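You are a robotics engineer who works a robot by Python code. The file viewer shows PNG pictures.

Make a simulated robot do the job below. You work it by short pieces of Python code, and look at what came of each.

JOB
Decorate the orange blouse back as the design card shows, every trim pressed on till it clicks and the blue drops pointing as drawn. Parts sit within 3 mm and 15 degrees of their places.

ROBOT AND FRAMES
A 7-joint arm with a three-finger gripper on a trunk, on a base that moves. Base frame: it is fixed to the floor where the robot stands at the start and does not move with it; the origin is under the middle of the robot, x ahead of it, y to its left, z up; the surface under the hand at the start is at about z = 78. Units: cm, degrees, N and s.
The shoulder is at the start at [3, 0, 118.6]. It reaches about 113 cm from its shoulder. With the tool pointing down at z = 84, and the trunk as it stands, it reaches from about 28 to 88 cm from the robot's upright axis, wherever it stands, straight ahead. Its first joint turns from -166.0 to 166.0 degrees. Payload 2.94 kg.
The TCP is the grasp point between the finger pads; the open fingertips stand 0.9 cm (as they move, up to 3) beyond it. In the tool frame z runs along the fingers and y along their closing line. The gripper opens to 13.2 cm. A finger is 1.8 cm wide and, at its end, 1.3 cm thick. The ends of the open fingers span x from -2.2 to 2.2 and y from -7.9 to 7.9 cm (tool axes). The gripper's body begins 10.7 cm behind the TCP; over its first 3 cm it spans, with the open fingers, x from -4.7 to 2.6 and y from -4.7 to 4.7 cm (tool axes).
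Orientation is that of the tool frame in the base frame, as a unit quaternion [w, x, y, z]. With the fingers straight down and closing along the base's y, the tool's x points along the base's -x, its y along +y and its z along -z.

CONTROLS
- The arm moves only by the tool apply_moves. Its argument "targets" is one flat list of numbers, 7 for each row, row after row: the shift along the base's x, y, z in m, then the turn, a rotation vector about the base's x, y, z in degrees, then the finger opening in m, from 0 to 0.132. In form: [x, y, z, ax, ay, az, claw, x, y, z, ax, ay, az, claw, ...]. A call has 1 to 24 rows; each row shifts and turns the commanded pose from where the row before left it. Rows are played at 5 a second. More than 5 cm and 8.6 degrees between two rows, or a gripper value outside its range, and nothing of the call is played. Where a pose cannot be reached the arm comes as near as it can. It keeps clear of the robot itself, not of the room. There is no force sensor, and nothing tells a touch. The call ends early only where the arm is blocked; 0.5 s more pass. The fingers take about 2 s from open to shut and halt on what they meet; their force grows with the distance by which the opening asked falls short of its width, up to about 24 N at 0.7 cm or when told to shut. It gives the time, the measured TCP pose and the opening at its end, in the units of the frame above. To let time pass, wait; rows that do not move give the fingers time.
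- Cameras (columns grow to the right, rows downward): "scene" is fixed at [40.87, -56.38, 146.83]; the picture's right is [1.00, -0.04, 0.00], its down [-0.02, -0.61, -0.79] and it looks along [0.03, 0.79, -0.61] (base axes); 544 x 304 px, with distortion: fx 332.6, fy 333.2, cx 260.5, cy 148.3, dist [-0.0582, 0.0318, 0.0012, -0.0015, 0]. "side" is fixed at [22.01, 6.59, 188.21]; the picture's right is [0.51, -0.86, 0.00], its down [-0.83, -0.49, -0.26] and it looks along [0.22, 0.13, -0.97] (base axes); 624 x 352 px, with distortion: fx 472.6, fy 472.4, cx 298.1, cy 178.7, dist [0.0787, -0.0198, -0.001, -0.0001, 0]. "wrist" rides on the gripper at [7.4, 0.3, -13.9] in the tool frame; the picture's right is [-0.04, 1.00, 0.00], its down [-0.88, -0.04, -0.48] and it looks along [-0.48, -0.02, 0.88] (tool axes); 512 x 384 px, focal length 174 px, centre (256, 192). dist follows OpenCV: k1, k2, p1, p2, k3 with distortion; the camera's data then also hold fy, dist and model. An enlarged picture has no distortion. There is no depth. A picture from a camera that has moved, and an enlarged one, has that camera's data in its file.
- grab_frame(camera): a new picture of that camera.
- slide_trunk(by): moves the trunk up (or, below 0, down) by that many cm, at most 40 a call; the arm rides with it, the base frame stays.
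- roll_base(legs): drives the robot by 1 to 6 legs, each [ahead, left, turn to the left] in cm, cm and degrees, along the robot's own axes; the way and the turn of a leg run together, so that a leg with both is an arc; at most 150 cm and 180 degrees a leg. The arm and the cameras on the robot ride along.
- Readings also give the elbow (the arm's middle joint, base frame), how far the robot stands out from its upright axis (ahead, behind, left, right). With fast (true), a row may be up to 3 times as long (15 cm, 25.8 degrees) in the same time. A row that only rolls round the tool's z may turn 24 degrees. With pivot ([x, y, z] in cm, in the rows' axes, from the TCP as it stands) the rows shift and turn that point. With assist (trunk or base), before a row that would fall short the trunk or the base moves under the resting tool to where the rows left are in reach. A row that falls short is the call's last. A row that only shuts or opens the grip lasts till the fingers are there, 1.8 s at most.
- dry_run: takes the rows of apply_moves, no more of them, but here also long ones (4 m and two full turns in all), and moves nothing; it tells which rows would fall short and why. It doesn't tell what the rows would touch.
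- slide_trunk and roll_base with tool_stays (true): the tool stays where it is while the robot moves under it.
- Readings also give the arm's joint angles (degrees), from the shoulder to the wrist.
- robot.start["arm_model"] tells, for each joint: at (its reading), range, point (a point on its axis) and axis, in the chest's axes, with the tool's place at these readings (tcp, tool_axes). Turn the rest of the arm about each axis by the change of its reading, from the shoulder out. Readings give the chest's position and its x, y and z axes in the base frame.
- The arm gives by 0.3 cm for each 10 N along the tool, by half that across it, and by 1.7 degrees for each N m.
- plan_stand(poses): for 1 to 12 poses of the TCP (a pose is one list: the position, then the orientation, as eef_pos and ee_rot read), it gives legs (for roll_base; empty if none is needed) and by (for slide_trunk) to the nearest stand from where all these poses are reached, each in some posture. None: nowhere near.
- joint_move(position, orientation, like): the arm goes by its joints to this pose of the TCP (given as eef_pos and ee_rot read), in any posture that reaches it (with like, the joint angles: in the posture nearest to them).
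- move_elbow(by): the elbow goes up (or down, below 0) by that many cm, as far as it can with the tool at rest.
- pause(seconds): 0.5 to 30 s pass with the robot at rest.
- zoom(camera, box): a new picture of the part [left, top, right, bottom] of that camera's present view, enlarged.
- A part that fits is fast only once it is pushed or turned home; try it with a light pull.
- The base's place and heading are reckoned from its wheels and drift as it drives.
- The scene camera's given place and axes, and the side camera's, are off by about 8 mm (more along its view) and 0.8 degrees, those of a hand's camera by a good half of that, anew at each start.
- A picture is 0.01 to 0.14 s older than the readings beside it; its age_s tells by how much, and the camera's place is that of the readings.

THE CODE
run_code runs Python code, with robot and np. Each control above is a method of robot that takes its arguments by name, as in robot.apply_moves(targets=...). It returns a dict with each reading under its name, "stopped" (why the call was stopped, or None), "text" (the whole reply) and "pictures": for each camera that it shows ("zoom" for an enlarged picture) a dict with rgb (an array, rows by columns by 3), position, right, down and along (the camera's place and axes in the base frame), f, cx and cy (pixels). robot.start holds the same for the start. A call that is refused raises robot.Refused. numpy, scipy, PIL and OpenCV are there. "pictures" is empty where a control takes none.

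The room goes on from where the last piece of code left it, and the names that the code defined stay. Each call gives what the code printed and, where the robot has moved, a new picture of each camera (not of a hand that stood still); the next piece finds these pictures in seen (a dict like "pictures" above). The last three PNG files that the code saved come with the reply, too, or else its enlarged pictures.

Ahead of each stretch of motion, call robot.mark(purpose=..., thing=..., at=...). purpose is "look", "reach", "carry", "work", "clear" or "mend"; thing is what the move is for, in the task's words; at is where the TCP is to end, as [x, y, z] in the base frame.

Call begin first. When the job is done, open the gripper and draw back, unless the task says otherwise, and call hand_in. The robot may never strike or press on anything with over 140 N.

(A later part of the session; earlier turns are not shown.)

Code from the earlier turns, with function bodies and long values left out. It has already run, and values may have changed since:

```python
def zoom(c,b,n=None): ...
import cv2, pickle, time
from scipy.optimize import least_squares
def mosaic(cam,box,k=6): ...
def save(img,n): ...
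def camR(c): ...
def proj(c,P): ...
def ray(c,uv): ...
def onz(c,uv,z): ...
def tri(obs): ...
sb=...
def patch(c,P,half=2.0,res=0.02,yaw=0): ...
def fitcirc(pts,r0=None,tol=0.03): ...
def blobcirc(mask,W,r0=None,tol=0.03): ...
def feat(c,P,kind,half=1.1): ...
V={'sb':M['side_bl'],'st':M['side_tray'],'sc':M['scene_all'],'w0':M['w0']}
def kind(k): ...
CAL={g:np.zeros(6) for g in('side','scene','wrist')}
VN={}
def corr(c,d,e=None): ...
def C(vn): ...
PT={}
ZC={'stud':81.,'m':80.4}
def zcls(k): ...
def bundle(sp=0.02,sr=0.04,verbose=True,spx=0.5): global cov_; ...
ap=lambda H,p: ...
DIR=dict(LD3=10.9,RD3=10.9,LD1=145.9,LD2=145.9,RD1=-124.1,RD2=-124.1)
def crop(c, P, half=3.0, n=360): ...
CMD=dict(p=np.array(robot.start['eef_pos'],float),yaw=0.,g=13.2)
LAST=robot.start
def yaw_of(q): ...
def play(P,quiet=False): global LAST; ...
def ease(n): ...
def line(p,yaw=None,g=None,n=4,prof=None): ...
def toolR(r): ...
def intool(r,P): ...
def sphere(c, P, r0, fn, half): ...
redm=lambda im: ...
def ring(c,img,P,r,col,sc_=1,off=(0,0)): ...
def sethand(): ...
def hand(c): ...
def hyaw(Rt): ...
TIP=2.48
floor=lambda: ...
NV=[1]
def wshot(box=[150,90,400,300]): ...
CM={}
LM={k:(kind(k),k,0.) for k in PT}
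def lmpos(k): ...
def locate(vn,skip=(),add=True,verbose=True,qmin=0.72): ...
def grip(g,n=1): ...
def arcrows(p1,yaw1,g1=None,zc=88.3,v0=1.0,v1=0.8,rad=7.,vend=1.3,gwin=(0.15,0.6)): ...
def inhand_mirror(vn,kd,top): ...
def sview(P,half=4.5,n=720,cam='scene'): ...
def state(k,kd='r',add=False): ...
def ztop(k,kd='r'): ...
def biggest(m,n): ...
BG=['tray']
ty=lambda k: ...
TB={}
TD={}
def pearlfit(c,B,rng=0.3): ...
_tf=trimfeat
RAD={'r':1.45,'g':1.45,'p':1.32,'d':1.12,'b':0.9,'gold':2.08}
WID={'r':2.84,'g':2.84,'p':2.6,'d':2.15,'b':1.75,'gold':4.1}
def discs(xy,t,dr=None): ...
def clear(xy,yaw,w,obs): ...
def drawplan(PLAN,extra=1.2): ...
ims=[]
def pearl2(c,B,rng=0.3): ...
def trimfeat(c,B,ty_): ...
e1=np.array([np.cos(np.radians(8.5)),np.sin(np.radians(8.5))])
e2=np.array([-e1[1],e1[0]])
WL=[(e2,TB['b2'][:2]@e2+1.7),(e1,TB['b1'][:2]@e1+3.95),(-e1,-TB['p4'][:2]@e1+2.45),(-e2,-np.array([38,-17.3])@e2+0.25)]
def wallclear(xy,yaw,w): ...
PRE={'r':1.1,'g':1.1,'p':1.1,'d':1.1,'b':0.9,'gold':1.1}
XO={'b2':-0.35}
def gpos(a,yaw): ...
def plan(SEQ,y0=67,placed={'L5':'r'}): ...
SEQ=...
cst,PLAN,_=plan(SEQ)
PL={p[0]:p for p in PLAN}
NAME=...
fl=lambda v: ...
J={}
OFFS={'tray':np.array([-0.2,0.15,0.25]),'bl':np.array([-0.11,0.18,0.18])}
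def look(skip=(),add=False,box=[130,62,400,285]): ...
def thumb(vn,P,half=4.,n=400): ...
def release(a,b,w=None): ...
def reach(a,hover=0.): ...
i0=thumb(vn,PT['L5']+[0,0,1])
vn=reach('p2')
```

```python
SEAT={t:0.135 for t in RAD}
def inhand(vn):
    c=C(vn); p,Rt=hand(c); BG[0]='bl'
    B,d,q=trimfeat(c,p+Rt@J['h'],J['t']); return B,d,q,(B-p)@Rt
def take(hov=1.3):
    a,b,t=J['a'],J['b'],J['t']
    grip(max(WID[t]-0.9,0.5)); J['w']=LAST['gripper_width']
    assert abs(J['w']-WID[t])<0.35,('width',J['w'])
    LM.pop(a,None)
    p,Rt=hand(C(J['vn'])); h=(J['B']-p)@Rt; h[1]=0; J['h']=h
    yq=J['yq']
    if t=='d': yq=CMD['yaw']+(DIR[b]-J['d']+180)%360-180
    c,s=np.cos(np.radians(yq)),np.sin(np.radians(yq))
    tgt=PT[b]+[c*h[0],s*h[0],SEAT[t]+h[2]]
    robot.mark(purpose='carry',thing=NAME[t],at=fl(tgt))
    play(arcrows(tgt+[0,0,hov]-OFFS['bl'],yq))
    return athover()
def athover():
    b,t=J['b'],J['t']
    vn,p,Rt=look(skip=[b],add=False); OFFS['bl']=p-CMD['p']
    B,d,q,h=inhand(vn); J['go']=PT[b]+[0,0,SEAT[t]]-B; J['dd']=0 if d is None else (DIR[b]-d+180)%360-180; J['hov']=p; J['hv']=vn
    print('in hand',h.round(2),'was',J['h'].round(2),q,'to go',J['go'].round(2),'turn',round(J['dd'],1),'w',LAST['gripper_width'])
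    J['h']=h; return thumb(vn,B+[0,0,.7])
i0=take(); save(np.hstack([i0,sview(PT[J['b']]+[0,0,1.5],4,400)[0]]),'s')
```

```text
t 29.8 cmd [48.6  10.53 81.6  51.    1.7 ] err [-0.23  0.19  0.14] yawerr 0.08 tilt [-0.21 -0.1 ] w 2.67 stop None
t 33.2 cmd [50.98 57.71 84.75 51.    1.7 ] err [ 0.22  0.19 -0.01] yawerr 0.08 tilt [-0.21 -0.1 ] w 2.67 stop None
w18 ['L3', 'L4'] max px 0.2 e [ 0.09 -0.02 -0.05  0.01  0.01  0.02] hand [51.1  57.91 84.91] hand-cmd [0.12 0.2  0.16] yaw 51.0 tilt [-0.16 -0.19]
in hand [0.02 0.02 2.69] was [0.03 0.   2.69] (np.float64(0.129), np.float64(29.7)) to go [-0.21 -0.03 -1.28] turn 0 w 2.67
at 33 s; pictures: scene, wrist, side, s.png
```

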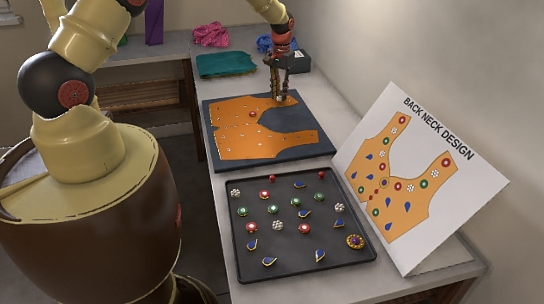

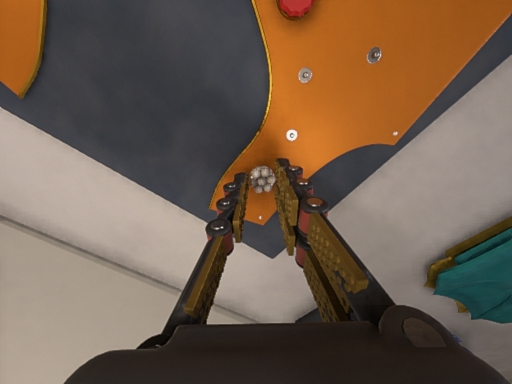

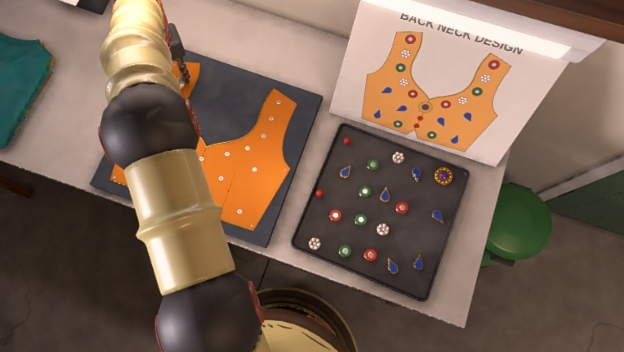

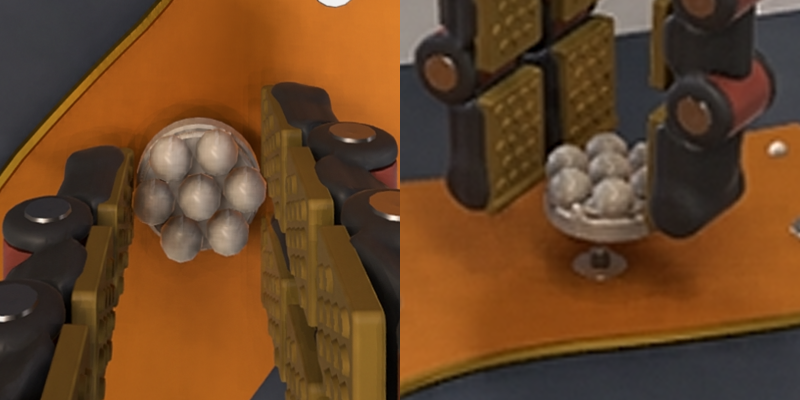

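```python
def look(skip=(),add=False,box=[75,0,445,280]):
    vn=wshot(box); p,Rt=locate(vn,skip=skip,add=add)
    for v in [v for v in V if v[0]=='w' and v[1:].isdigit() and 20<int(v[1:])<NV[0]-8]: V[v]['rgb']=V[v]['rgb'][:1,:1]
    return vn,p,Rt
def press(depth=0.55):
    b,t=J['b'],J['t']; s=CMD['p']+J['go']; y=CMD['yaw']+(J['dd'] if abs(J['dd'])>1 else 0); J['seat']=s
    robot.mark(purpose='work',thing=NAME[t],at=fl(s+OFFS['bl']))
    play([np.r_[s+[0,0,z],y,CMD['g']] for z in(0.9,0.6,0.25,-0.1,-0.4,-depth,-depth,-depth)])
    vn,p,Rt=look(skip=[b]); B,d,q,h=inhand(vn); J['press']=p
    J['gap']=B-PT[b]-[0,0,SEAT[t]]
    print('pressed: trim-seat',J['gap'].round(2),'in hand',h.round(2),d,'deflection',round(p[2]-CMD['p'][2]-OFFS['bl'][2],2))
    return thumb(vn,B+[0,0,.7])
def pull(up=0.10):
    b,t=J['b'],J['t']; z1=J['press'][2]+0.02-OFFS['bl'][2]+up; z0=CMD['p'][2]
    play([np.r_[CMD['p'][:2],z,CMD['yaw'],CMD['g']] for z in(z0+(z1-z0)*0.55,z1-0.08,z1,z1)])
    vn,p,Rt=look(skip=[b]); B,d,q,h=inhand(vn); J['pull']=p; J['rise']=p[2]-J['press'][2]
    print('pulled: hand rose',(p-J['press']).round(3),'(free would be',round(up+0.02,2),'or more) in hand',h.round(2),d)
    return thumb(vn,B+[0,0,.7])
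athover()
i0=press(); s0=sview(PT[J['b']]+[0,0,1.],4,400)[0]
assert abs(J['gap']).max()<0.15
i1=pull(); s1=sview(PT[J['b']]+[0,0,1.],4,400)[0]
save(np.hstack([i0,s0,s1]),'s')
```

```text
w19 ['L3', 'L4', 'LD1'] max px 0.4 e [ 0.09 -0.01 -0.06  0.02 -0.01  0.06] hand [51.11 57.9  84.93] hand-cmd [0.12 0.19 0.18] yaw 50.95 tilt [-0.17 -0.19]
in hand [0.02 0.01 2.69] was [0.02 0.02 2.69] (np.float64(0.13), np.float64(29.2)) to go [-0.22 -0.02 -1.3 ] turn 0 w 2.67
t 34.8 cmd [50.76 57.69 82.9  51.    1.7 ] err [0.13 0.15 0.67] yawerr -0.07 tilt [0.1  0.05] w 2.67 stop None
w20 ['L3', 'L4', 'LD1'] max px 0.6 e [-0.02  0.06 -0.19  0.02 -0.02  0.07] hand [50.91 57.94 83.67] hand-cmd [0.15 0.25 0.77] yaw 50.96 tilt [0.09 0.15]
pressed: trim-seat [0.04 0.07 0.04] in hand [0.03 0.01 2.69] None deflection 0.59
t 35.7 cmd [50.76 57.69 83.61 51.    1.7 ] err [ 0.13  0.14 -0.04] yawerr -0.07 tilt [-0.05  0.1 ] w 2.67 stop None
w21 ['L3', 'L4', 'LD1'] max px 0.4 e [-0.1   0.01 -0.08  0.01 -0.03  0.04] hand [50.92 57.95 83.64] hand-cmd [0.16 0.25 0.03] yaw 50.98 tilt [-0.09  0.13]
pulled: hand rose [ 0.008  0.005 -0.031] (free would be 0.12 or more) in hand [0.02 0.01 2.69] None
at 36 s; pictures: scene, wrist, side, s.png
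```

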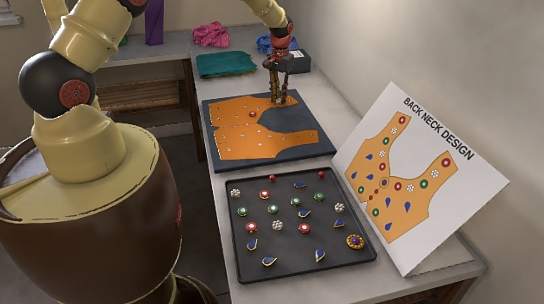

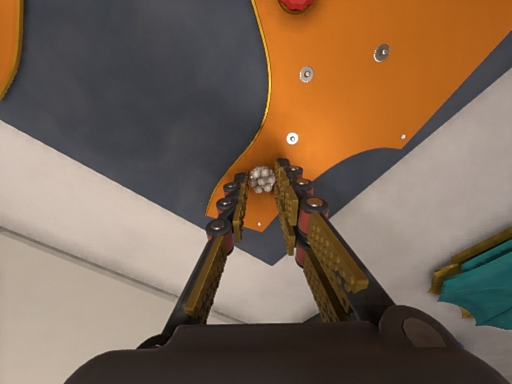

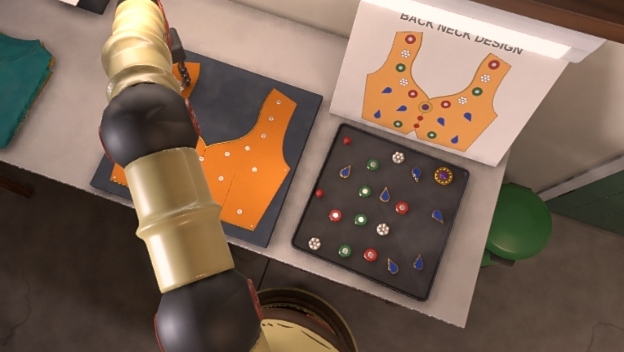

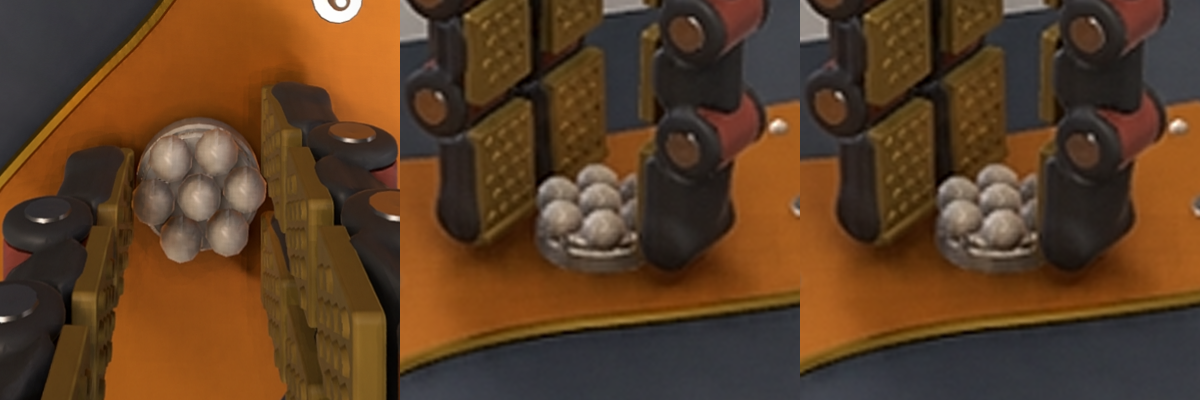

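```python
def locate(vn,skip=(),add=True,verbose=True,qmin=0.72):
    VN.pop(vn,None); c=C(vn); ob=[]; h,w=c['rgb'].shape[:2]
    for k in LM:
        if k in skip: continue
        P=lmpos(k); q=(P-c['position'])@camR(c)
        if q[2]<5: continue
        u=proj(c,P)[0]
        if not(45<u[0]<w-45 and 45<u[1]<h-45): continue
        if ray(c,u)[2]>-0.55: continue
        f=feat(c,P,LM[k][0],1.25)
        r0=0.54 if LM[k][0]=='stud' else 0.625
        if f is None or f[2]<qmin or abs(f[1]-r0)>0.05 or np.linalg.norm(f[0]-P)>0.6: continue
        ob.append((k,P,proj(c,f[0])[0],0.4 if LM[k][2]==0 else 1.5))
    Ps=np.array([o[1] for o in ob]).reshape(-1,3); U=np.array([o[2] for o in ob]).reshape(-1,2); S=np.array([o[3] for o in ob]).reshape(-1,1)
    def res(e): return np.r_[((proj(corr(V[vn],CAL['wrist'],e),Ps)-U)/S).ravel() if len(ob) else [],e/[.12,.12,.12,.08,.08,.08]]
    s=least_squares(res,np.zeros(6),loss='soft_l1',f_scale=2.5); VN[vn]=s.x
    p,Rt=hand(C(vn)); rr=res(s.x)[:-6].reshape(-1,2)*S
    if verbose: print(' ',vn,len(ob),'marks, max px',abs(rr).max().round(1) if len(ob) else None,'hand-cmd',(p-CM[vn]['p']).round(2))
    return p,Rt
DONE={'L5':('r3',0.11)}
def finish():
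    a,b,t=J['a'],J['b'],J['t']; pp=J['pull']
    vn,p=release(a,b,J['w']); BG[0]='bl'
    B,d,q=trimfeat(C(vn),PT[b]+[0,0,SEAT[t]],t); print(b,'released: off place',(B-PT[b])[:2].round(2),'dir err',None if d is None else round((d-DIR[b]+180)%360-180,1),q)
    DONE[b]=(a,round(p[2]-pp[2],2)); LM.pop(b,None)
    if t in('r','g'): LM[b]=(t,b,1.105)
    im=thumb(vn,PT[b]+[0,0,.8])
    assert p[2]-pp[2]>0.045 and np.linalg.norm((B-PT[b])[:2])<0.2,'check'
    return im
def settle():
    t=J['t']; e=J['tgt']-J['p']; e[:2]+=(J['B']-TB[J['a']])[:2]
    dy=0 if t!='d' else (J['d']-CMD['yaw']+90)%180-90
    assert np.linalg.norm(e[:2])<0.2 and abs(e[2])<0.13 and abs(dy)<4,('off',e,dy)
def cycle(a):
    ims=[]
    vn=reach(a); ims.append(thumb(vn,TB[a]+[0,0,.7])); save(np.hstack(ims),'s'); settle()
    ims.append(take()); save(np.hstack(ims),'s')
    assert np.linalg.norm(J['go'][:2])<0.45 and abs(J['dd'])<8
    press(); ims.append(sview(PT[J['b']]+[0,0,1.],4,400)[0]); save(np.hstack(ims),'s')
    assert abs(J['gap']).max()<0.15
    pull(); assert J['rise']<0.075,'came up'
    ims.append(finish()); save(np.hstack(ims),'s')
finish()
cycle('p4')
```

```text
t 36.8 cmd [50.76 57.69 83.61 51.    3.62] err [-0.08 -0.03  0.1 ] yawerr -0.07 tilt [-0.05  0.1 ] w 3.54 stop None
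  w22 3 marks, max px 0.3 hand-cmd [-0.03  0.15  0.25]
rise on release [-0.185 -0.105  0.219]
L2 released: off place [0.08 0.07] dir err None (np.float64(0.129), np.float64(30.4))
t 40.4 cmd [34.81  9.73 81.61 -6.    3.7 ] err [-0.13 -0.    0.15] yawerr 0.15 tilt [-0.12 -0.11] w 3.68 stop None
  w23 4 marks, max px 0.3 hand-cmd [-0.08  0.1   0.36]
trim seen [0.04 0.02 0.  ] None (np.float64(0.13), np.float64(51.0)) hand-target [ 0.1  -0.1   0.12]
t 41.3 cmd [34.81  9.73 81.61 -6.    1.7 ] err [-0.14 -0.02  0.1 ] yawerr 0.15 tilt [-0.12 -0.11] w 2.7 stop None
t 44.5 cmd [42.39 53.31 84.88  6.    1.7 ] err [-0.14  0.28  0.18] yawerr 0.07 tilt [-0.11 -0.12] w 2.7 stop None
  w24 10 marks, max px 0.7 hand-cmd [-0.1   0.3   0.25]
in hand [-0.04  0.03  2.82] was [0.06 0.   2.82] (np.float64(0.126), np.float64(1.3)) to go [ 0.14 -0.13 -1.37] turn 0 w 2.7
t 46.2 cmd [42.52 53.18 82.96  6.    1.7 ] err [-0.08  0.19  0.68] yawerr -0.04 tilt [0. 0.] w 2.7 stop None
  w25 10 marks, max px 0.8 hand-cmd [0.03 0.34 0.72]
pressed: trim-seat [ 0.14  0.04 -0.08] in hand [-0.04  0.02  2.82] None deflection 0.47
t 47.1 cmd [42.52 53.18 83.54  6.    1.7 ] err [-0.07  0.18  0.1 ] yawerr -0.04 tilt [-0.11 -0.01] w 2.7 stop None
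  w26 10 marks, max px 0.9 hand-cmd [0.04 0.34 0.13]
pulled: hand rose [ 0.006 -0.002 -0.001] (free would be 0.12 or more) in hand [-0.04  0.02  2.82] None
t 48.0 cmd [42.52 53.18 83.54  6.    3.65] err [-0.13  0.19  0.09] yawerr -0.16 tilt [-0.23 -0.01] w 3.68 stop None
  w27 9 marks, max px 1.1 hand-cmd [0.03 0.23 0.22]
rise on release [-0.006 -0.113  0.091]
L4 released: off place [0.1  0.03] dir err None (np.float64(0.142), np.float64(1.1))
at 48 s; pictures: scene, wrist, side, s.png
```

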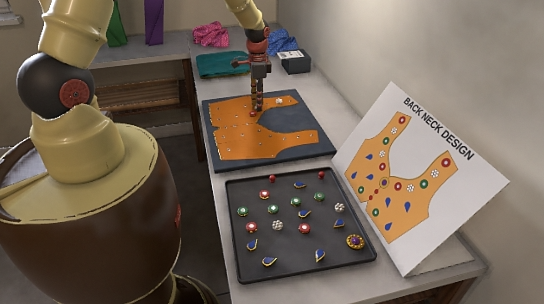

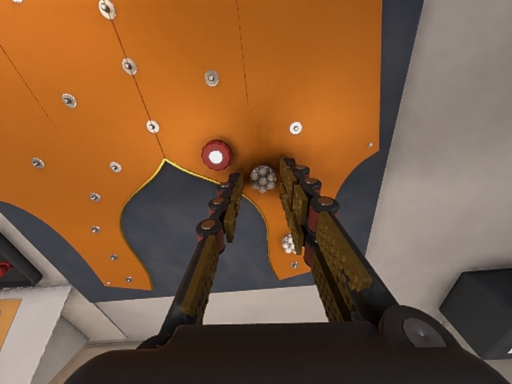

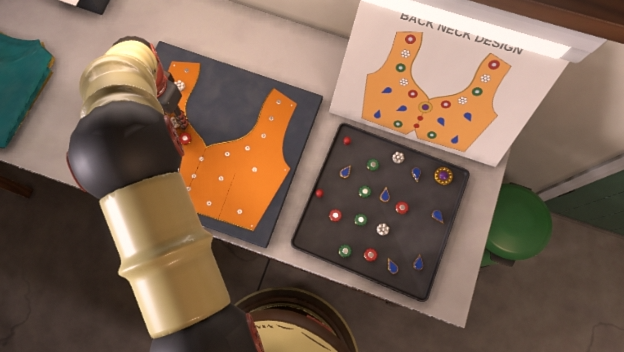

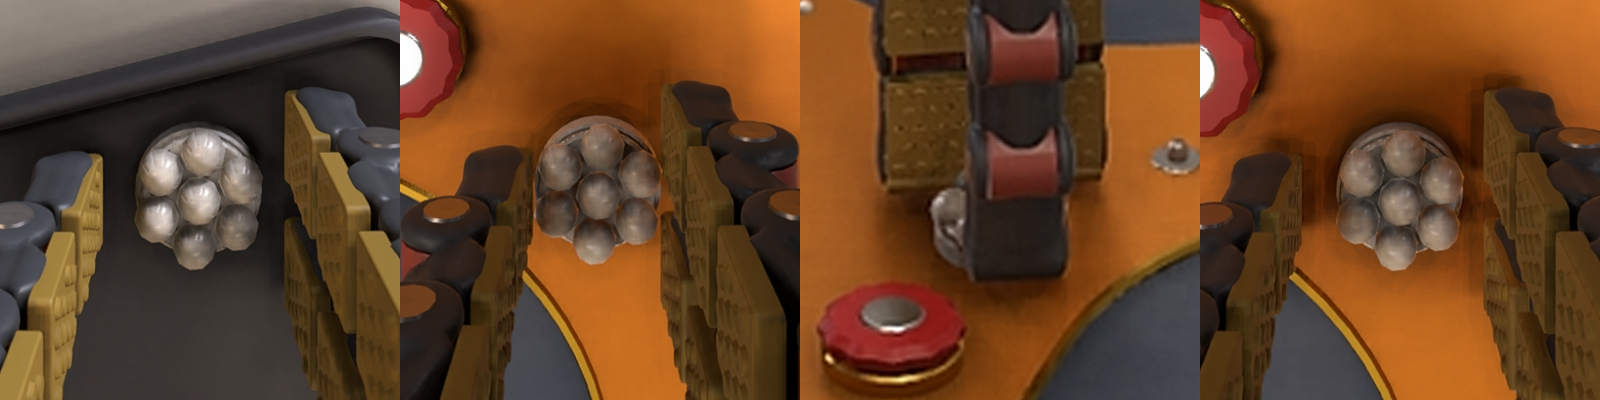

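```python
OFFS['tray']=np.array([-0.16,0.16,0.28]); OFFS['bl']=np.array([-0.06,0.2,0.22])
cycle('p1')
```

```text
t 51.7 cmd [62.99  2.94 81.57 21.    3.7 ] err [-0.19  0.15  0.18] yawerr 0.09 tilt [-0.07 -0.25] w 3.68 stop None
  w28 3 marks, max px 0.7 hand-cmd [-0.14  0.15  0.31]
trim seen [-0.02 -0.04  0.  ] None (np.float64(0.136), np.float64(41.6)) hand-target [ 0.02 -0.01  0.03]
t 52.9 cmd [62.99  2.94 81.57 21.    1.7 ] err [-0.06  0.12  0.36] yawerr 0.09 tilt [-0.07 -0.25] w 2.64 stop None
t 55.8 cmd [55.5  34.12 84.75 21.    1.7 ] err [-0.1   0.23  0.38] yawerr 0.09 tilt [-0.07 -0.25] w 2.64 stop None
  w29 4 marks, max px 0.6 hand-cmd [-0.04  0.19  0.39]
in hand [ 0.07 -0.    2.73] was [0.04 0.   2.73] (np.float64(0.143), np.float64(42.1)) to go [ 0.02  0.04 -1.47] turn 0 w 2.64
t 57.4 cmd [55.52 34.16 82.72 21.    1.7 ] err [-0.03  0.15  0.91] yawerr 0.09 tilt [-0.05 -0.36] w 2.64 stop None
  w30 4 marks, max px 0.7 hand-cmd [0.02 0.22 0.97]
pressed: trim-seat [0.06 0.04 0.02] in hand [0.07 0.01 2.73] None deflection 0.57
t 58.3 cmd [55.52 34.16 83.42 21.    1.7 ] err [-0.03  0.14  0.21] yawerr 0.09 tilt [-0.09 -0.13] w 2.64 stop None
  w31 4 marks, max px 0.7 hand-cmd [0.02 0.21 0.27]
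pulled: hand rose [-0.003 -0.005  0.001] (free would be 0.12 or more) in hand [0.07 0.01 2.73] None
t 59.3 cmd [55.52 34.16 83.42 21.    3.59] err [-0.18  0.07  0.14] yawerr 0.09 tilt [-0.2  -0.15] w 3.57 stop None
  w32 4 marks, max px 0.6 hand-cmd [-0.1   0.22  0.27]
rise on release [-0.122  0.01  -0.003]
R2 released: off place [0.07 0.03] dir err None (np.float64(0.147), np.float64(41.1))
Traceback (most recent call last):
  File "code38", line 2, in <module>
    cycle('p1')
    ~~~~~^^^^^^
  File "code37", line 43, in cycle
    ims.append(finish()); save(np.hstack(ims),'s')
               ~~~~~~^^
  File "code37", line 29, in finish
    assert p[2]-pp[2]>0.045 and np.linalg.norm((B-PT[b])[:2])<0.2,'check'
           ^^^^^^^^^^^^^^^^^^^^^^^^^^^^^^^^^^^^^^^^^^^^^^^^^^^^^^
AssertionError: check
at 59 s; pictures: scene, wrist, side, s.png
```

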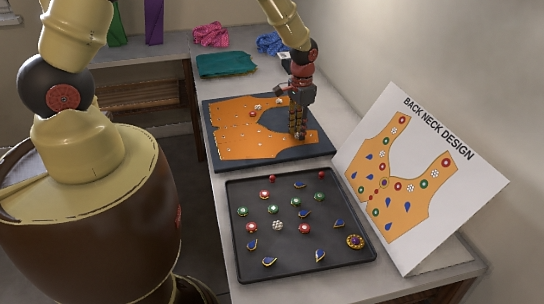

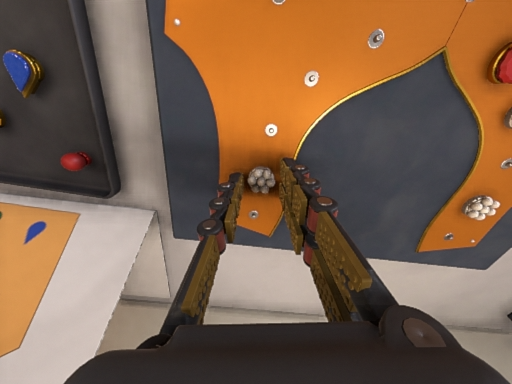

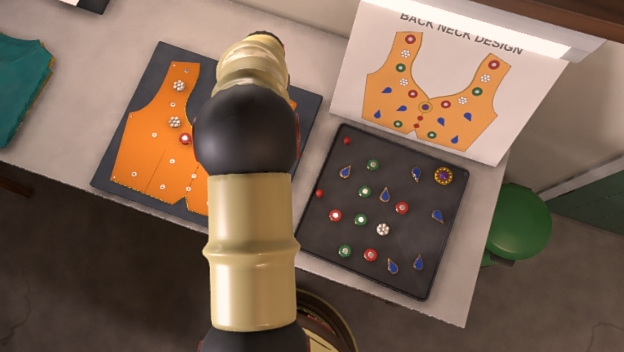

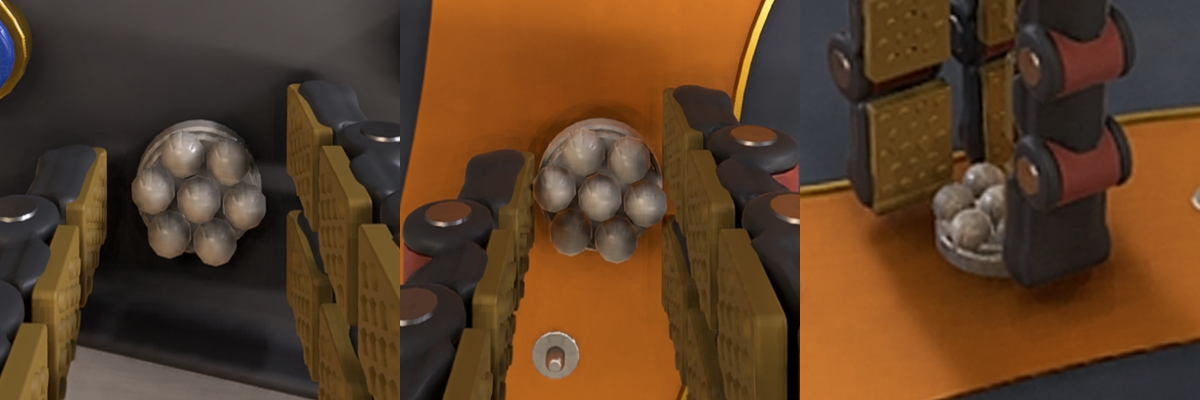

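```python
def pull(off=0.06):
    b,t=J['b'],J['t']; z1=J['press'][2]-off; z0=CMD['p'][2]
    play([np.r_[CMD['p'][:2],z,CMD['yaw'],CMD['g']] for z in(z0+(z1-z0)*0.55,z1-0.06,z1,z1)])
    vn,p,Rt=look(skip=[b]); B,d,q,h=inhand(vn); J['pull']=p; J['rise']=p[2]-J['press'][2]
    print('pulled: hand rose',(p-J['press']).round(3),'in hand',h.round(2),d)
    return thumb(vn,B+[0,0,.7])
robot.mark(purpose='work',thing=NAME['p'],at=fl(J['press']))
play([np.r_[CMD['p']+[0.1,0,0],CMD['yaw'],1.7]]*4)
vn,p,Rt=look(skip=['R2']); J['press']=p; print(inhand(vn)[3].round(2))
pull(); assert J['rise']<0.075
save(finish(),'s')
```

```text
t 60.9 cmd [55.62 34.16 83.42 21.    1.7 ] err [-0.08  0.08  0.25] yawerr 0.09 tilt [-0.13  0.09] w 2.68 stop None
  w33 4 marks, max px 0.7 hand-cmd [-0.08  0.19  0.27]
[0.06 0.01 2.73]
t 61.8 cmd [55.62 34.16 83.63 21.    1.7 ] err [-0.07  0.06  0.24] yawerr 0.09 tilt [-0.13  0.09] w 2.68 stop None
  w34 4 marks, max px 0.6 hand-cmd [-0.02  0.2   0.25]
pulled: hand rose [0.066 0.008 0.187] in hand [ 0.06 -0.    2.73] None
Traceback (most recent call last):
  File "code39", line 11, in <module>
    pull(); assert J['rise']<0.075
                   ^^^^^^^^^^^^^^^
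AssertionError
at 62 s; pictures: scene, wrist, side, 980_zoom.png, 981_zoom.png, 982_zoom.png
```

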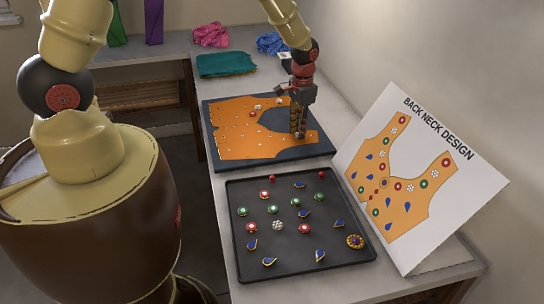

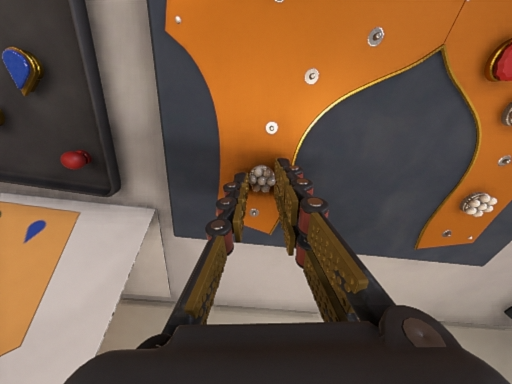

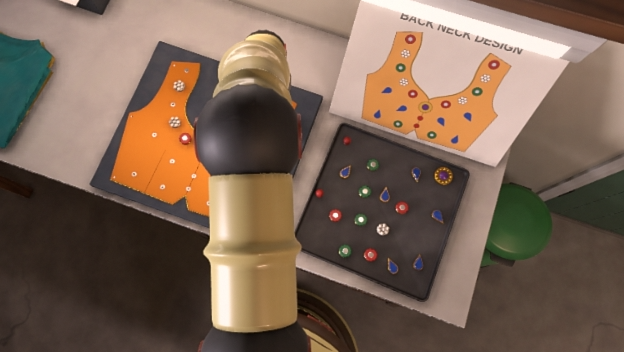

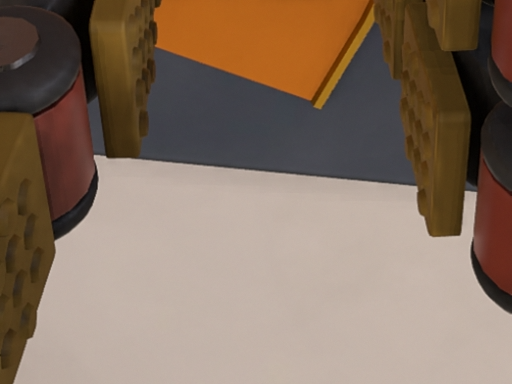

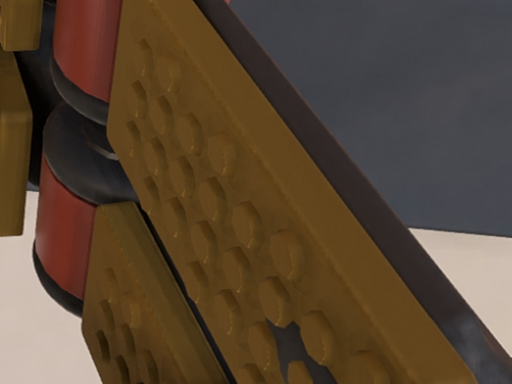

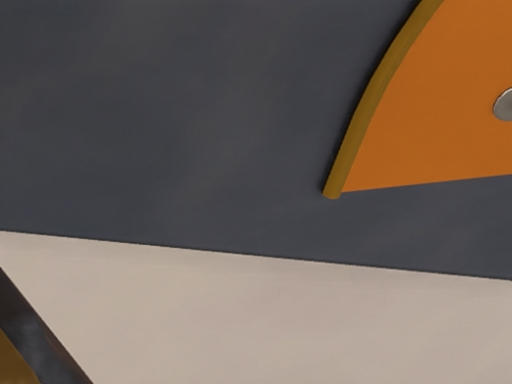

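```python
def again():
    robot.mark(purpose='mend',thing=NAME[J['t']],at=fl(J['press']))
    z=J['press'][2]-0.25+1.3; play(line([CMD['p'][0],CMD['p'][1],z],n=3)); athover()
def seatit(depth=0.65,off=0.08):
    press(depth); im=sview(PT[J['b']]+[0,0,1.],4,400)[0]
    assert abs(J['gap']).max()<0.17
    pull(off); return im
again(); im=seatit(); save(im,'s')
assert J['rise']<0.075
save(np.hstack([im,finish()]),'s')
```

```text
t 62.8 cmd [55.62 34.16 84.74 21.    1.7 ] err [-0.09  0.11  0.23] yawerr 0.09 tilt [-0.13  0.09] w 2.68 stop None
  w35 4 marks, max px 0.6 hand-cmd [-0.01  0.21  0.32]
in hand [ 0.06 -0.01  2.73] was [ 0.07 -0.    2.73] (np.float64(0.145), np.float64(42.5)) to go [-0.14 -0.04 -1.39] turn 0 w 2.68
t 64.5 cmd [55.48 34.12 82.69 21.    1.7 ] err [0.07 0.06 0.94] yawerr 0.09 tilt [-0.13  0.09] w 2.68 stop None
  w36 4 marks, max px 0.7 hand-cmd [0.04 0.24 1.  ]
pressed: trim-seat [0.05 0.05 0.03] in hand [0.06 0.01 2.73] None deflection 0.68
t 65.4 cmd [55.48 34.12 83.62 21.    1.7 ] err [0.06 0.06 0.02] yawerr 0.09 tilt [-0.02  0.11] w 2.68 stop None
  w37 4 marks, max px 0.6 hand-cmd [0.04 0.24 0.08]
pulled: hand rose [-0.003  0.001  0.001] in hand [0.06 0.01 2.73] None
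t 66.3 cmd [55.48 34.12 83.62 21.    3.59] err [-0.18  0.16  0.22] yawerr 0.09 tilt [-0.02  0.11] w 3.56 stop None
  w38 4 marks, max px 0.6 hand-cmd [-0.06  0.24  0.27]
rise on release [-0.105 -0.005  0.188]
R2 released: off place [0.07 0.03] dir err None (np.float64(0.147), np.float64(41.7))
at 66 s; pictures: scene, wrist, side, s.png
```

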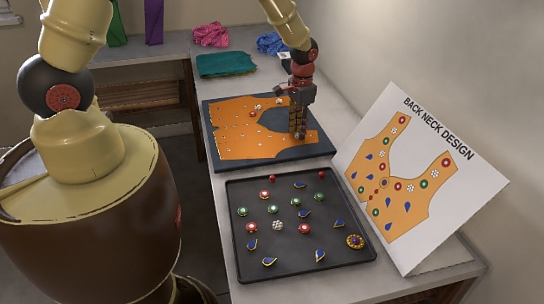

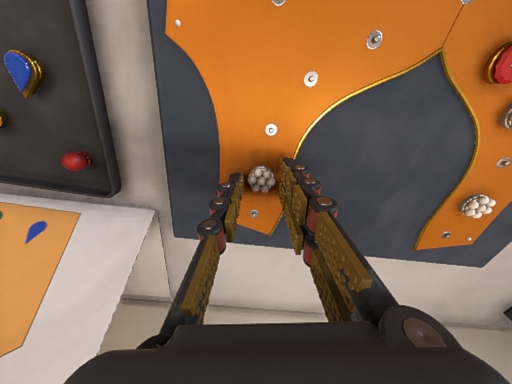

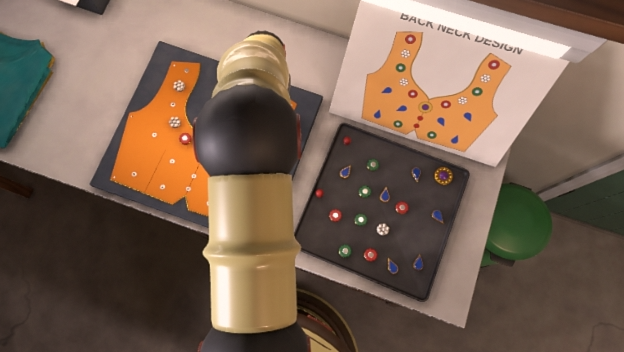

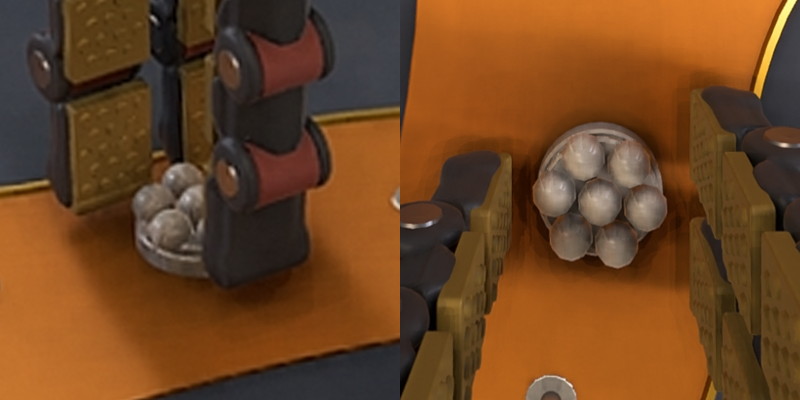

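```python
ims=[]
for k,r_,P in [('R2',1.3,PT['R2']),('L4',1.3,PT['L4']),('L5',1.38,PT['L5']),('p3',1.3,np.r_[TB['p3'][:2],ZC['m']-1.105]),('g4',1.38,PT['g4']-[0,0,1.105]),('g3',1.38,PT['g3']-[0,0,1.105])]:
    im,z=sview(P+[0,0,0.5],2,500); im=(255*(im/255.)**0.6).astype(np.uint8)
    a=P+[0,0,.5]-z['position']; a/=np.linalg.norm(a); rr=np.cross(a,[0,0,1.]); rr/=np.linalg.norm(rr); dd=np.cross(a,rr)
    t=np.linspace(0,2*np.pi,40); Q=np.c_[r_*np.cos(t),r_*np.sin(t),-0.5+0*t]; Q=Q[Q@dd>0.2]
    for u in np.c_[Q@rr,Q@dd]*124.75+249.5: cv2.circle(im,tuple(int(round(v)) for v in u),1,(0,255,255),-1)
    ims.append(im)
save(np.vstack([np.hstack(ims[:3]),np.hstack(ims[3:])]),'s')
```

```text
at 66 s; pictures: s.png
```

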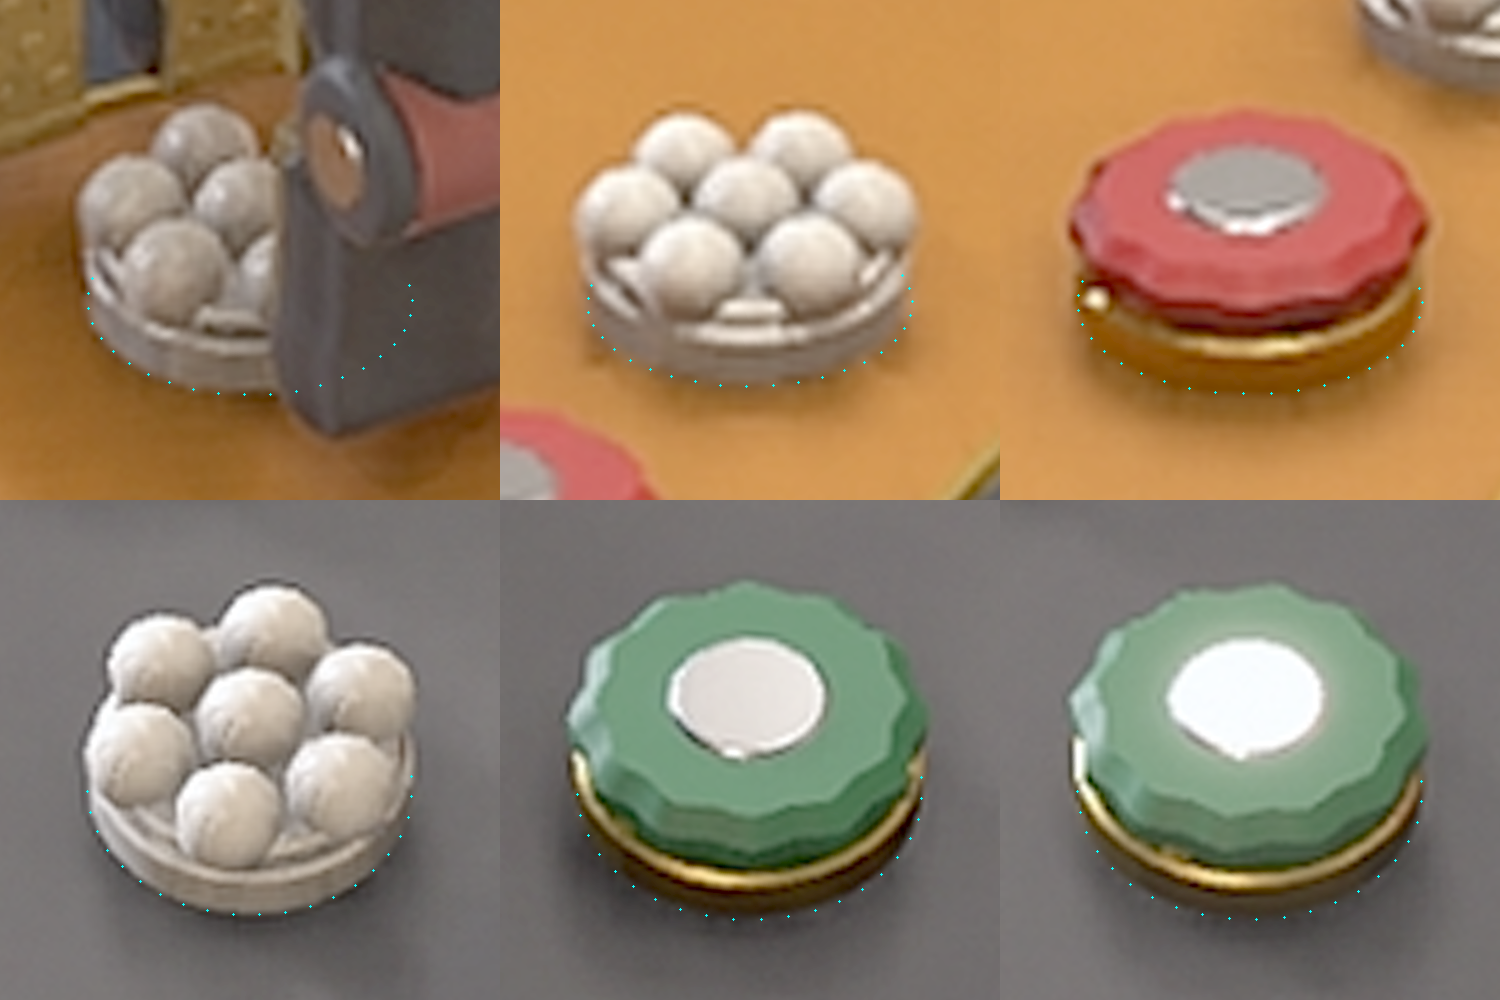

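```python
def pearl2(c,B,rng=0.3):
    k=0.0 if BG[0]=='bl' else 0.0
    b,_,q=pearlfit(c,np.array(B)-[0,0,0.12],rng); b=b+[0,0,0.12]
    u=b[:2]-c['position'][:2]; u/=np.linalg.norm(u)
    if BG[0]=='bl': b[:2]-=0.09*u
    return b,None,q
def cycle(a,off=0.10):
    ims=[]
    vn=reach(a); ims.append(thumb(vn,TB[a]+[0,0,.7])); save(np.hstack(ims),'s'); settle()
    rest(ims,off)
def rest(ims,off=0.10):
    ims.append(take()); save(np.hstack(ims),'s')
    assert np.linalg.norm(J['go'][:2])<0.45 and abs(J['dd'])<8
    ims.append(seatit(off=off)); save(np.hstack(ims),'s')
    assert J['rise']<0.075,'came up'
    ims.append(finish()); save(np.hstack(ims),'s')
OFFS['bl']=np.array([-0.06,0.22,0.27])
cycle('p3')
```

```text
t 69.5 cmd [45.74 -2.11 81.54 21.    3.7 ] err [-0.2   0.19  0.14] yawerr -0.02 tilt [ 0.02 -0.11] w 3.7 stop None
  w39 3 marks, max px 0.4 hand-cmd [-0.14  0.21  0.27]
trim seen [-0.   -0.01  0.  ] None (np.float64(0.114), np.float64(13.3)) hand-target [-0.    0.06 -0.04]
t 70.5 cmd [45.74 -2.11 81.54 21.    1.7 ] err [-0.24  0.14  0.14] yawerr -0.02 tilt [-0.09 -0.13] w 2.69 stop None
t 73.6 cmd [46.05 35.03 84.62 21.    1.7 ] err [-0.13  0.16  0.19] yawerr -0.02 tilt [ 0.02 -0.11] w 2.69 stop None
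  w40 8 marks, max px 0.9 hand-cmd [-0.11  0.24  0.26]
in hand [-0.08 -0.01  2.66] was [0.02 0.   2.66] (np.float64(0.137), np.float64(15.2)) to go [-0.05 -0.04 -1.29] turn 0 w 2.69
t 75.2 cmd [46.   34.99 82.69 21.    1.7 ] err [-0.14  0.21  0.75] yawerr -0.02 tilt [0. 0.] w 2.69 stop None
  w41 7 marks, max px 1.3 hand-cmd [-0.1   0.24  0.91]
pressed: trim-seat [-0.05 -0.01  0.  ] in hand [-0.01 -0.    2.66] None deflection 0.65
t 76.1 cmd [46.   34.99 83.49 21.    1.7 ] err [-0.13  0.21 -0.05] yawerr -0.02 tilt [-0.23 -0.04] w 2.69 stop None
  w42 7 marks, max px 1.2 hand-cmd [-0.09  0.24  0.1 ]
pulled: hand rose [0.011 0.    0.004] in hand [-0.01  0.01  2.66] None
t 77.1 cmd [46.   34.99 83.49 21.    3.64] err [-0.01  0.06  0.13] yawerr -0.02 tilt [-0.32 -0.18] w 3.59 stop None
  w43 9 marks, max px 1.1 hand-cmd [0.03 0.22 0.29]
rise on release [ 0.115 -0.018  0.184]
R4 released: off place [-0.06 -0.02] dir err None (np.float64(0.147), np.float64(14.4))
at 77 s; pictures: scene, wrist, side, s.png
```

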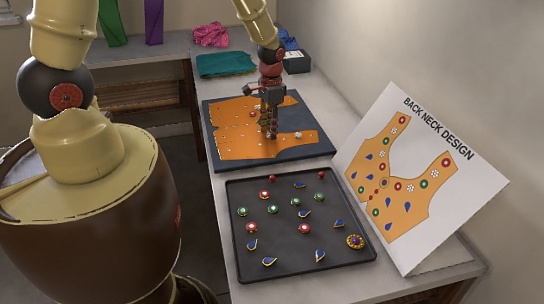

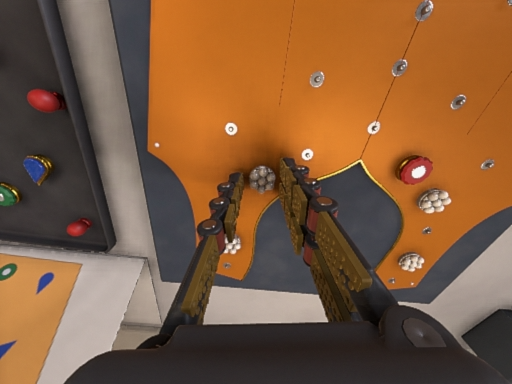

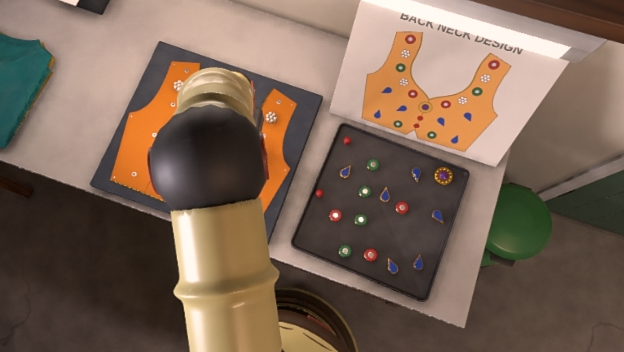

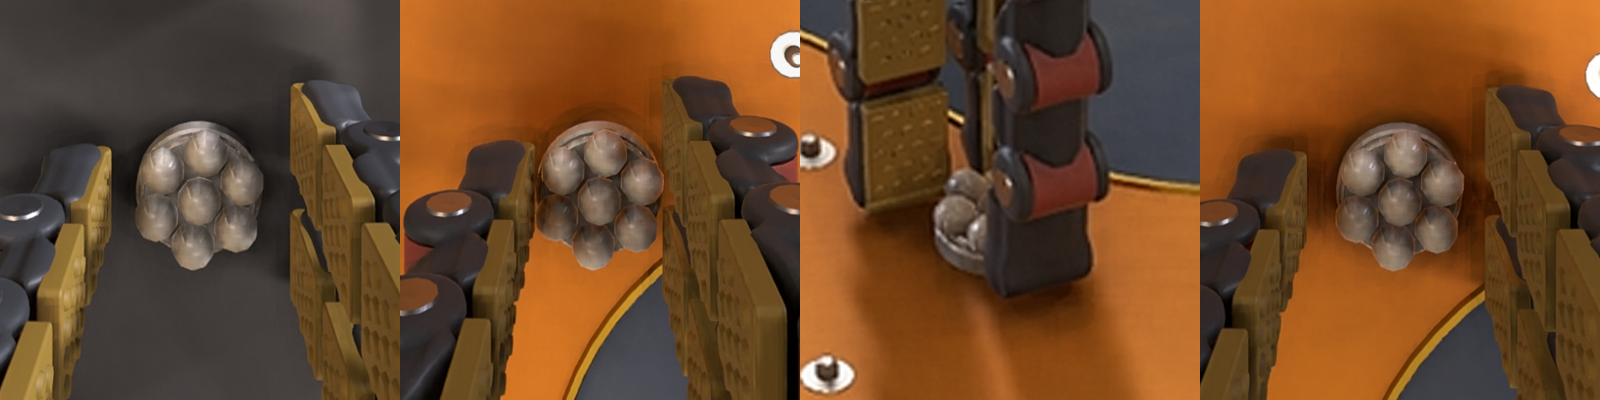

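```python
cycle('r1')
```

```text
t 80.4 cmd [52.47 -3.56 81.58 57.    3.94] err [-0.28  0.07  0.28] yawerr -0.03 tilt [-0.11  0.2 ] w 3.87 stop None
  w44 5 marks, max px 0.5 hand-cmd [-0.15  0.12  0.43]
trim seen [-0.  0.  0.] None (np.float64(0.62), np.float64(1.0)) hand-target [-0.01 -0.09  0.16]
Traceback (most recent call last):
  File "code43", line 1, in <module>
    cycle('r1')
    ~~~~~^^^^^^
  File "code42", line 10, in cycle
    vn=reach(a); ims.append(thumb(vn,TB[a]+[0,0,.7])); save(np.hstack(ims),'s'); settle()
                                                                                 ~~~~~~^^
  File "code37", line 34, in settle
    assert np.linalg.norm(e[:2])<0.2 and abs(e[2])<0.13 and abs(dy)<4,('off',e,dy)
           ^^^^^^^^^^^^^^^^^^^^^^^^^^^^^^^^^^^^^^^^^^^^^^^^^^^^^^^^^^
AssertionError: ('off', array([ 0.00660385,  0.09046644, -0.16494337]), 0)
at 80 s; pictures: scene, wrist, side, s.png
```

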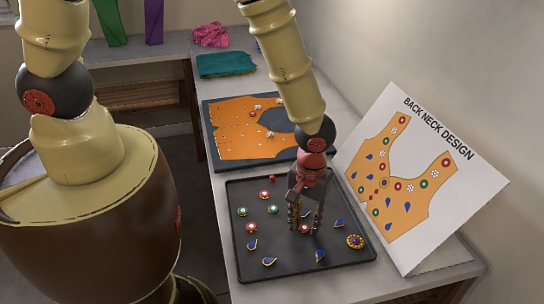

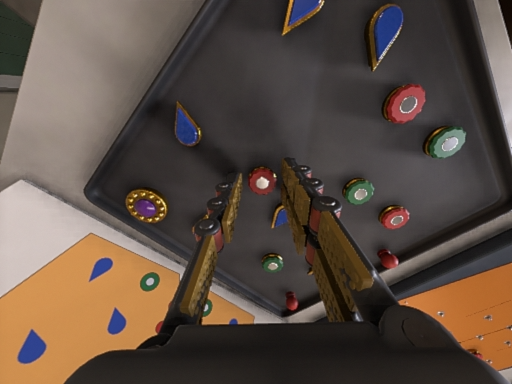

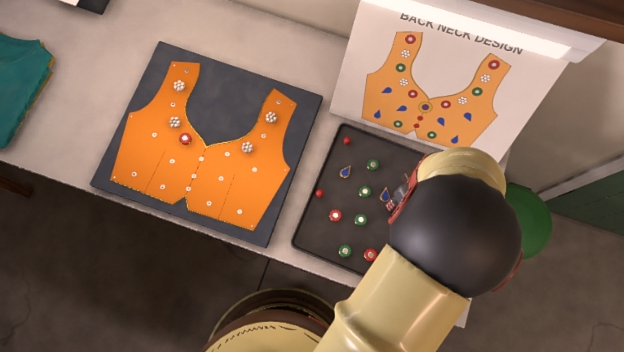

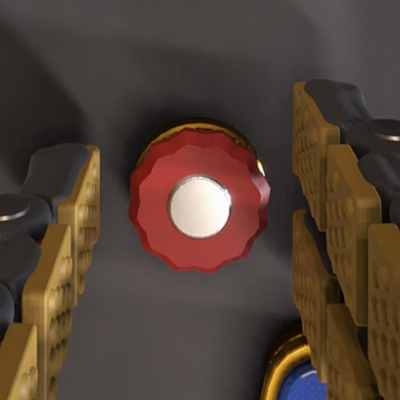

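```python
def settle():
    t=J['t']; e=J['tgt']-J['p']; e[:2]+=(J['B']-TB[J['a']])[:2]
    dy=0 if t!='d' else (J['d']-CMD['yaw']+90)%180-90
    assert np.linalg.norm(e[:2])<0.35 and abs(e[2])<0.3 and abs(dy)<5,('off',e,dy)
    J['fix']=e if np.linalg.norm(e[:2])>0.13 or abs(e[2])>0.11 else None
def take(hov=1.3):
    a,b,t=J['a'],J['b'],J['t']; g=max(WID[t]-0.9,0.5); p,Rt=hand(C(J['vn']))
    if J.get('fix') is not None:
        q=CMD['p']+J['fix']; play([np.r_[q,CMD['yaw'],CMD['g']],np.r_[q,CMD['yaw'],g]]); p=p+J['fix']
    else: grip(g)
    J['w']=LAST['gripper_width']
    assert abs(J['w']-WID[t])<0.35,('width',J['w'])
    LM.pop(a,None)
    if sum(k[0] in'rg' for k in LM)>=2:
        vn,p2,Rt2=look(); BG[0]='tray'; B,d,q=trimfeat(C(vn),J['B'],t); print('gripped: hand moved',(p2-p).round(2),'trim moved',(B-J['B']).round(2),d)
        if abs(p2[2]-p[2])<0.15: p=p2; Rt=Rt2; J['B']=B; J['d']=d
    h=(J['B']-p)@Rt; J['h']=h
    yq=J['yq']
    if t=='d': yq=CMD['yaw']+(DIR[b]-J['d']+180)%360-180
    c,s=np.cos(np.radians(yq)),np.sin(np.radians(yq))
    tgt=PT[b]+[c*h[0]+s*h[1],s*h[0]-c*h[1],SEAT[t]+h[2]]
    robot.mark(purpose='carry',thing=NAME[t],at=fl(tgt))
    play(arcrows(tgt+[0,0,hov]-OFFS['bl'],yq))
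    return athover()
_reach=reach
def reach(a,hover=0.):
    OFFS['tray']=np.array([-0.16,0.15,0.30]); OFFS['bl']=np.array([-0.05,0.22,0.27]); return _reach(a,hover)
OFFS['bl']=np.array([-0.05,0.22,0.27])
settle(); rest([])
```

```text
t 81.4 cmd [52.48 -3.47 81.42 57.    1.94] err [-0.26 -0.1   0.33] yawerr -0.03 tilt [-0.11  0.2 ] w 2.82 stop None
  w45 4 marks, max px 0.4 hand-cmd [-0.18  0.11  0.39]
gripped: hand moved [-0.03 -0.   -0.04] trim moved [-0.04  0.02  0.  ] None
t 84.5 cmd [60.09 34.77 84.63 36.    1.94] err [-0.1   0.18  0.3 ] yawerr 0.0 tilt [-0.07 -0.14] w 2.82 stop None
  w46 2 marks, max px 0.3 hand-cmd [-0.11  0.21  0.38]
in hand [-0.04 -0.01  2.66] was [-0.02  0.01  2.66] (np.float64(0.62), np.float64(1.01)) to go [ 0.03  0.02 -1.41] turn 0 w 2.82
t 86.1 cmd [60.12 34.79 82.58 36.    1.94] err [-0.02  0.    0.76] yawerr -0.11 tilt [ 0.04 -0.11] w 2.82 stop None
  w47 1 marks, max px 0.0 hand-cmd [-0.11  0.22  0.91]
pressed: trim-seat [ 0.    0.01 -0.12] in hand [-0.03 -0.01  2.66] None deflection 0.53
t 87.0 cmd [60.12 34.79 83.38 36.    1.94] err [-0.02  0.   -0.03] yawerr 0.0 tilt [-0.18 -0.18] w 2.82 stop None
  w48 1 marks, max px 0.0 hand-cmd [-0.11  0.22  0.1 ]
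pulled: hand rose [ 0.002 -0.001  0.001] in hand [-0.04 -0.01  2.66] None
t 88.0 cmd [60.12 34.79 83.38 36.    3.77] err [-0.11  0.12  0.19] yawerr 0.0 tilt [-0.29 -0.22] w 3.81 stop None
  w49 1 marks, max px 0.0 hand-cmd [-0.09  0.25  0.25]
rise on release [0.018 0.027 0.145]
R1 released: off place [-0.02  0.  ] dir err None (np.float64(0.62), np.float64(1.01))
at 88 s; pictures: scene, wrist, side, s.png
```

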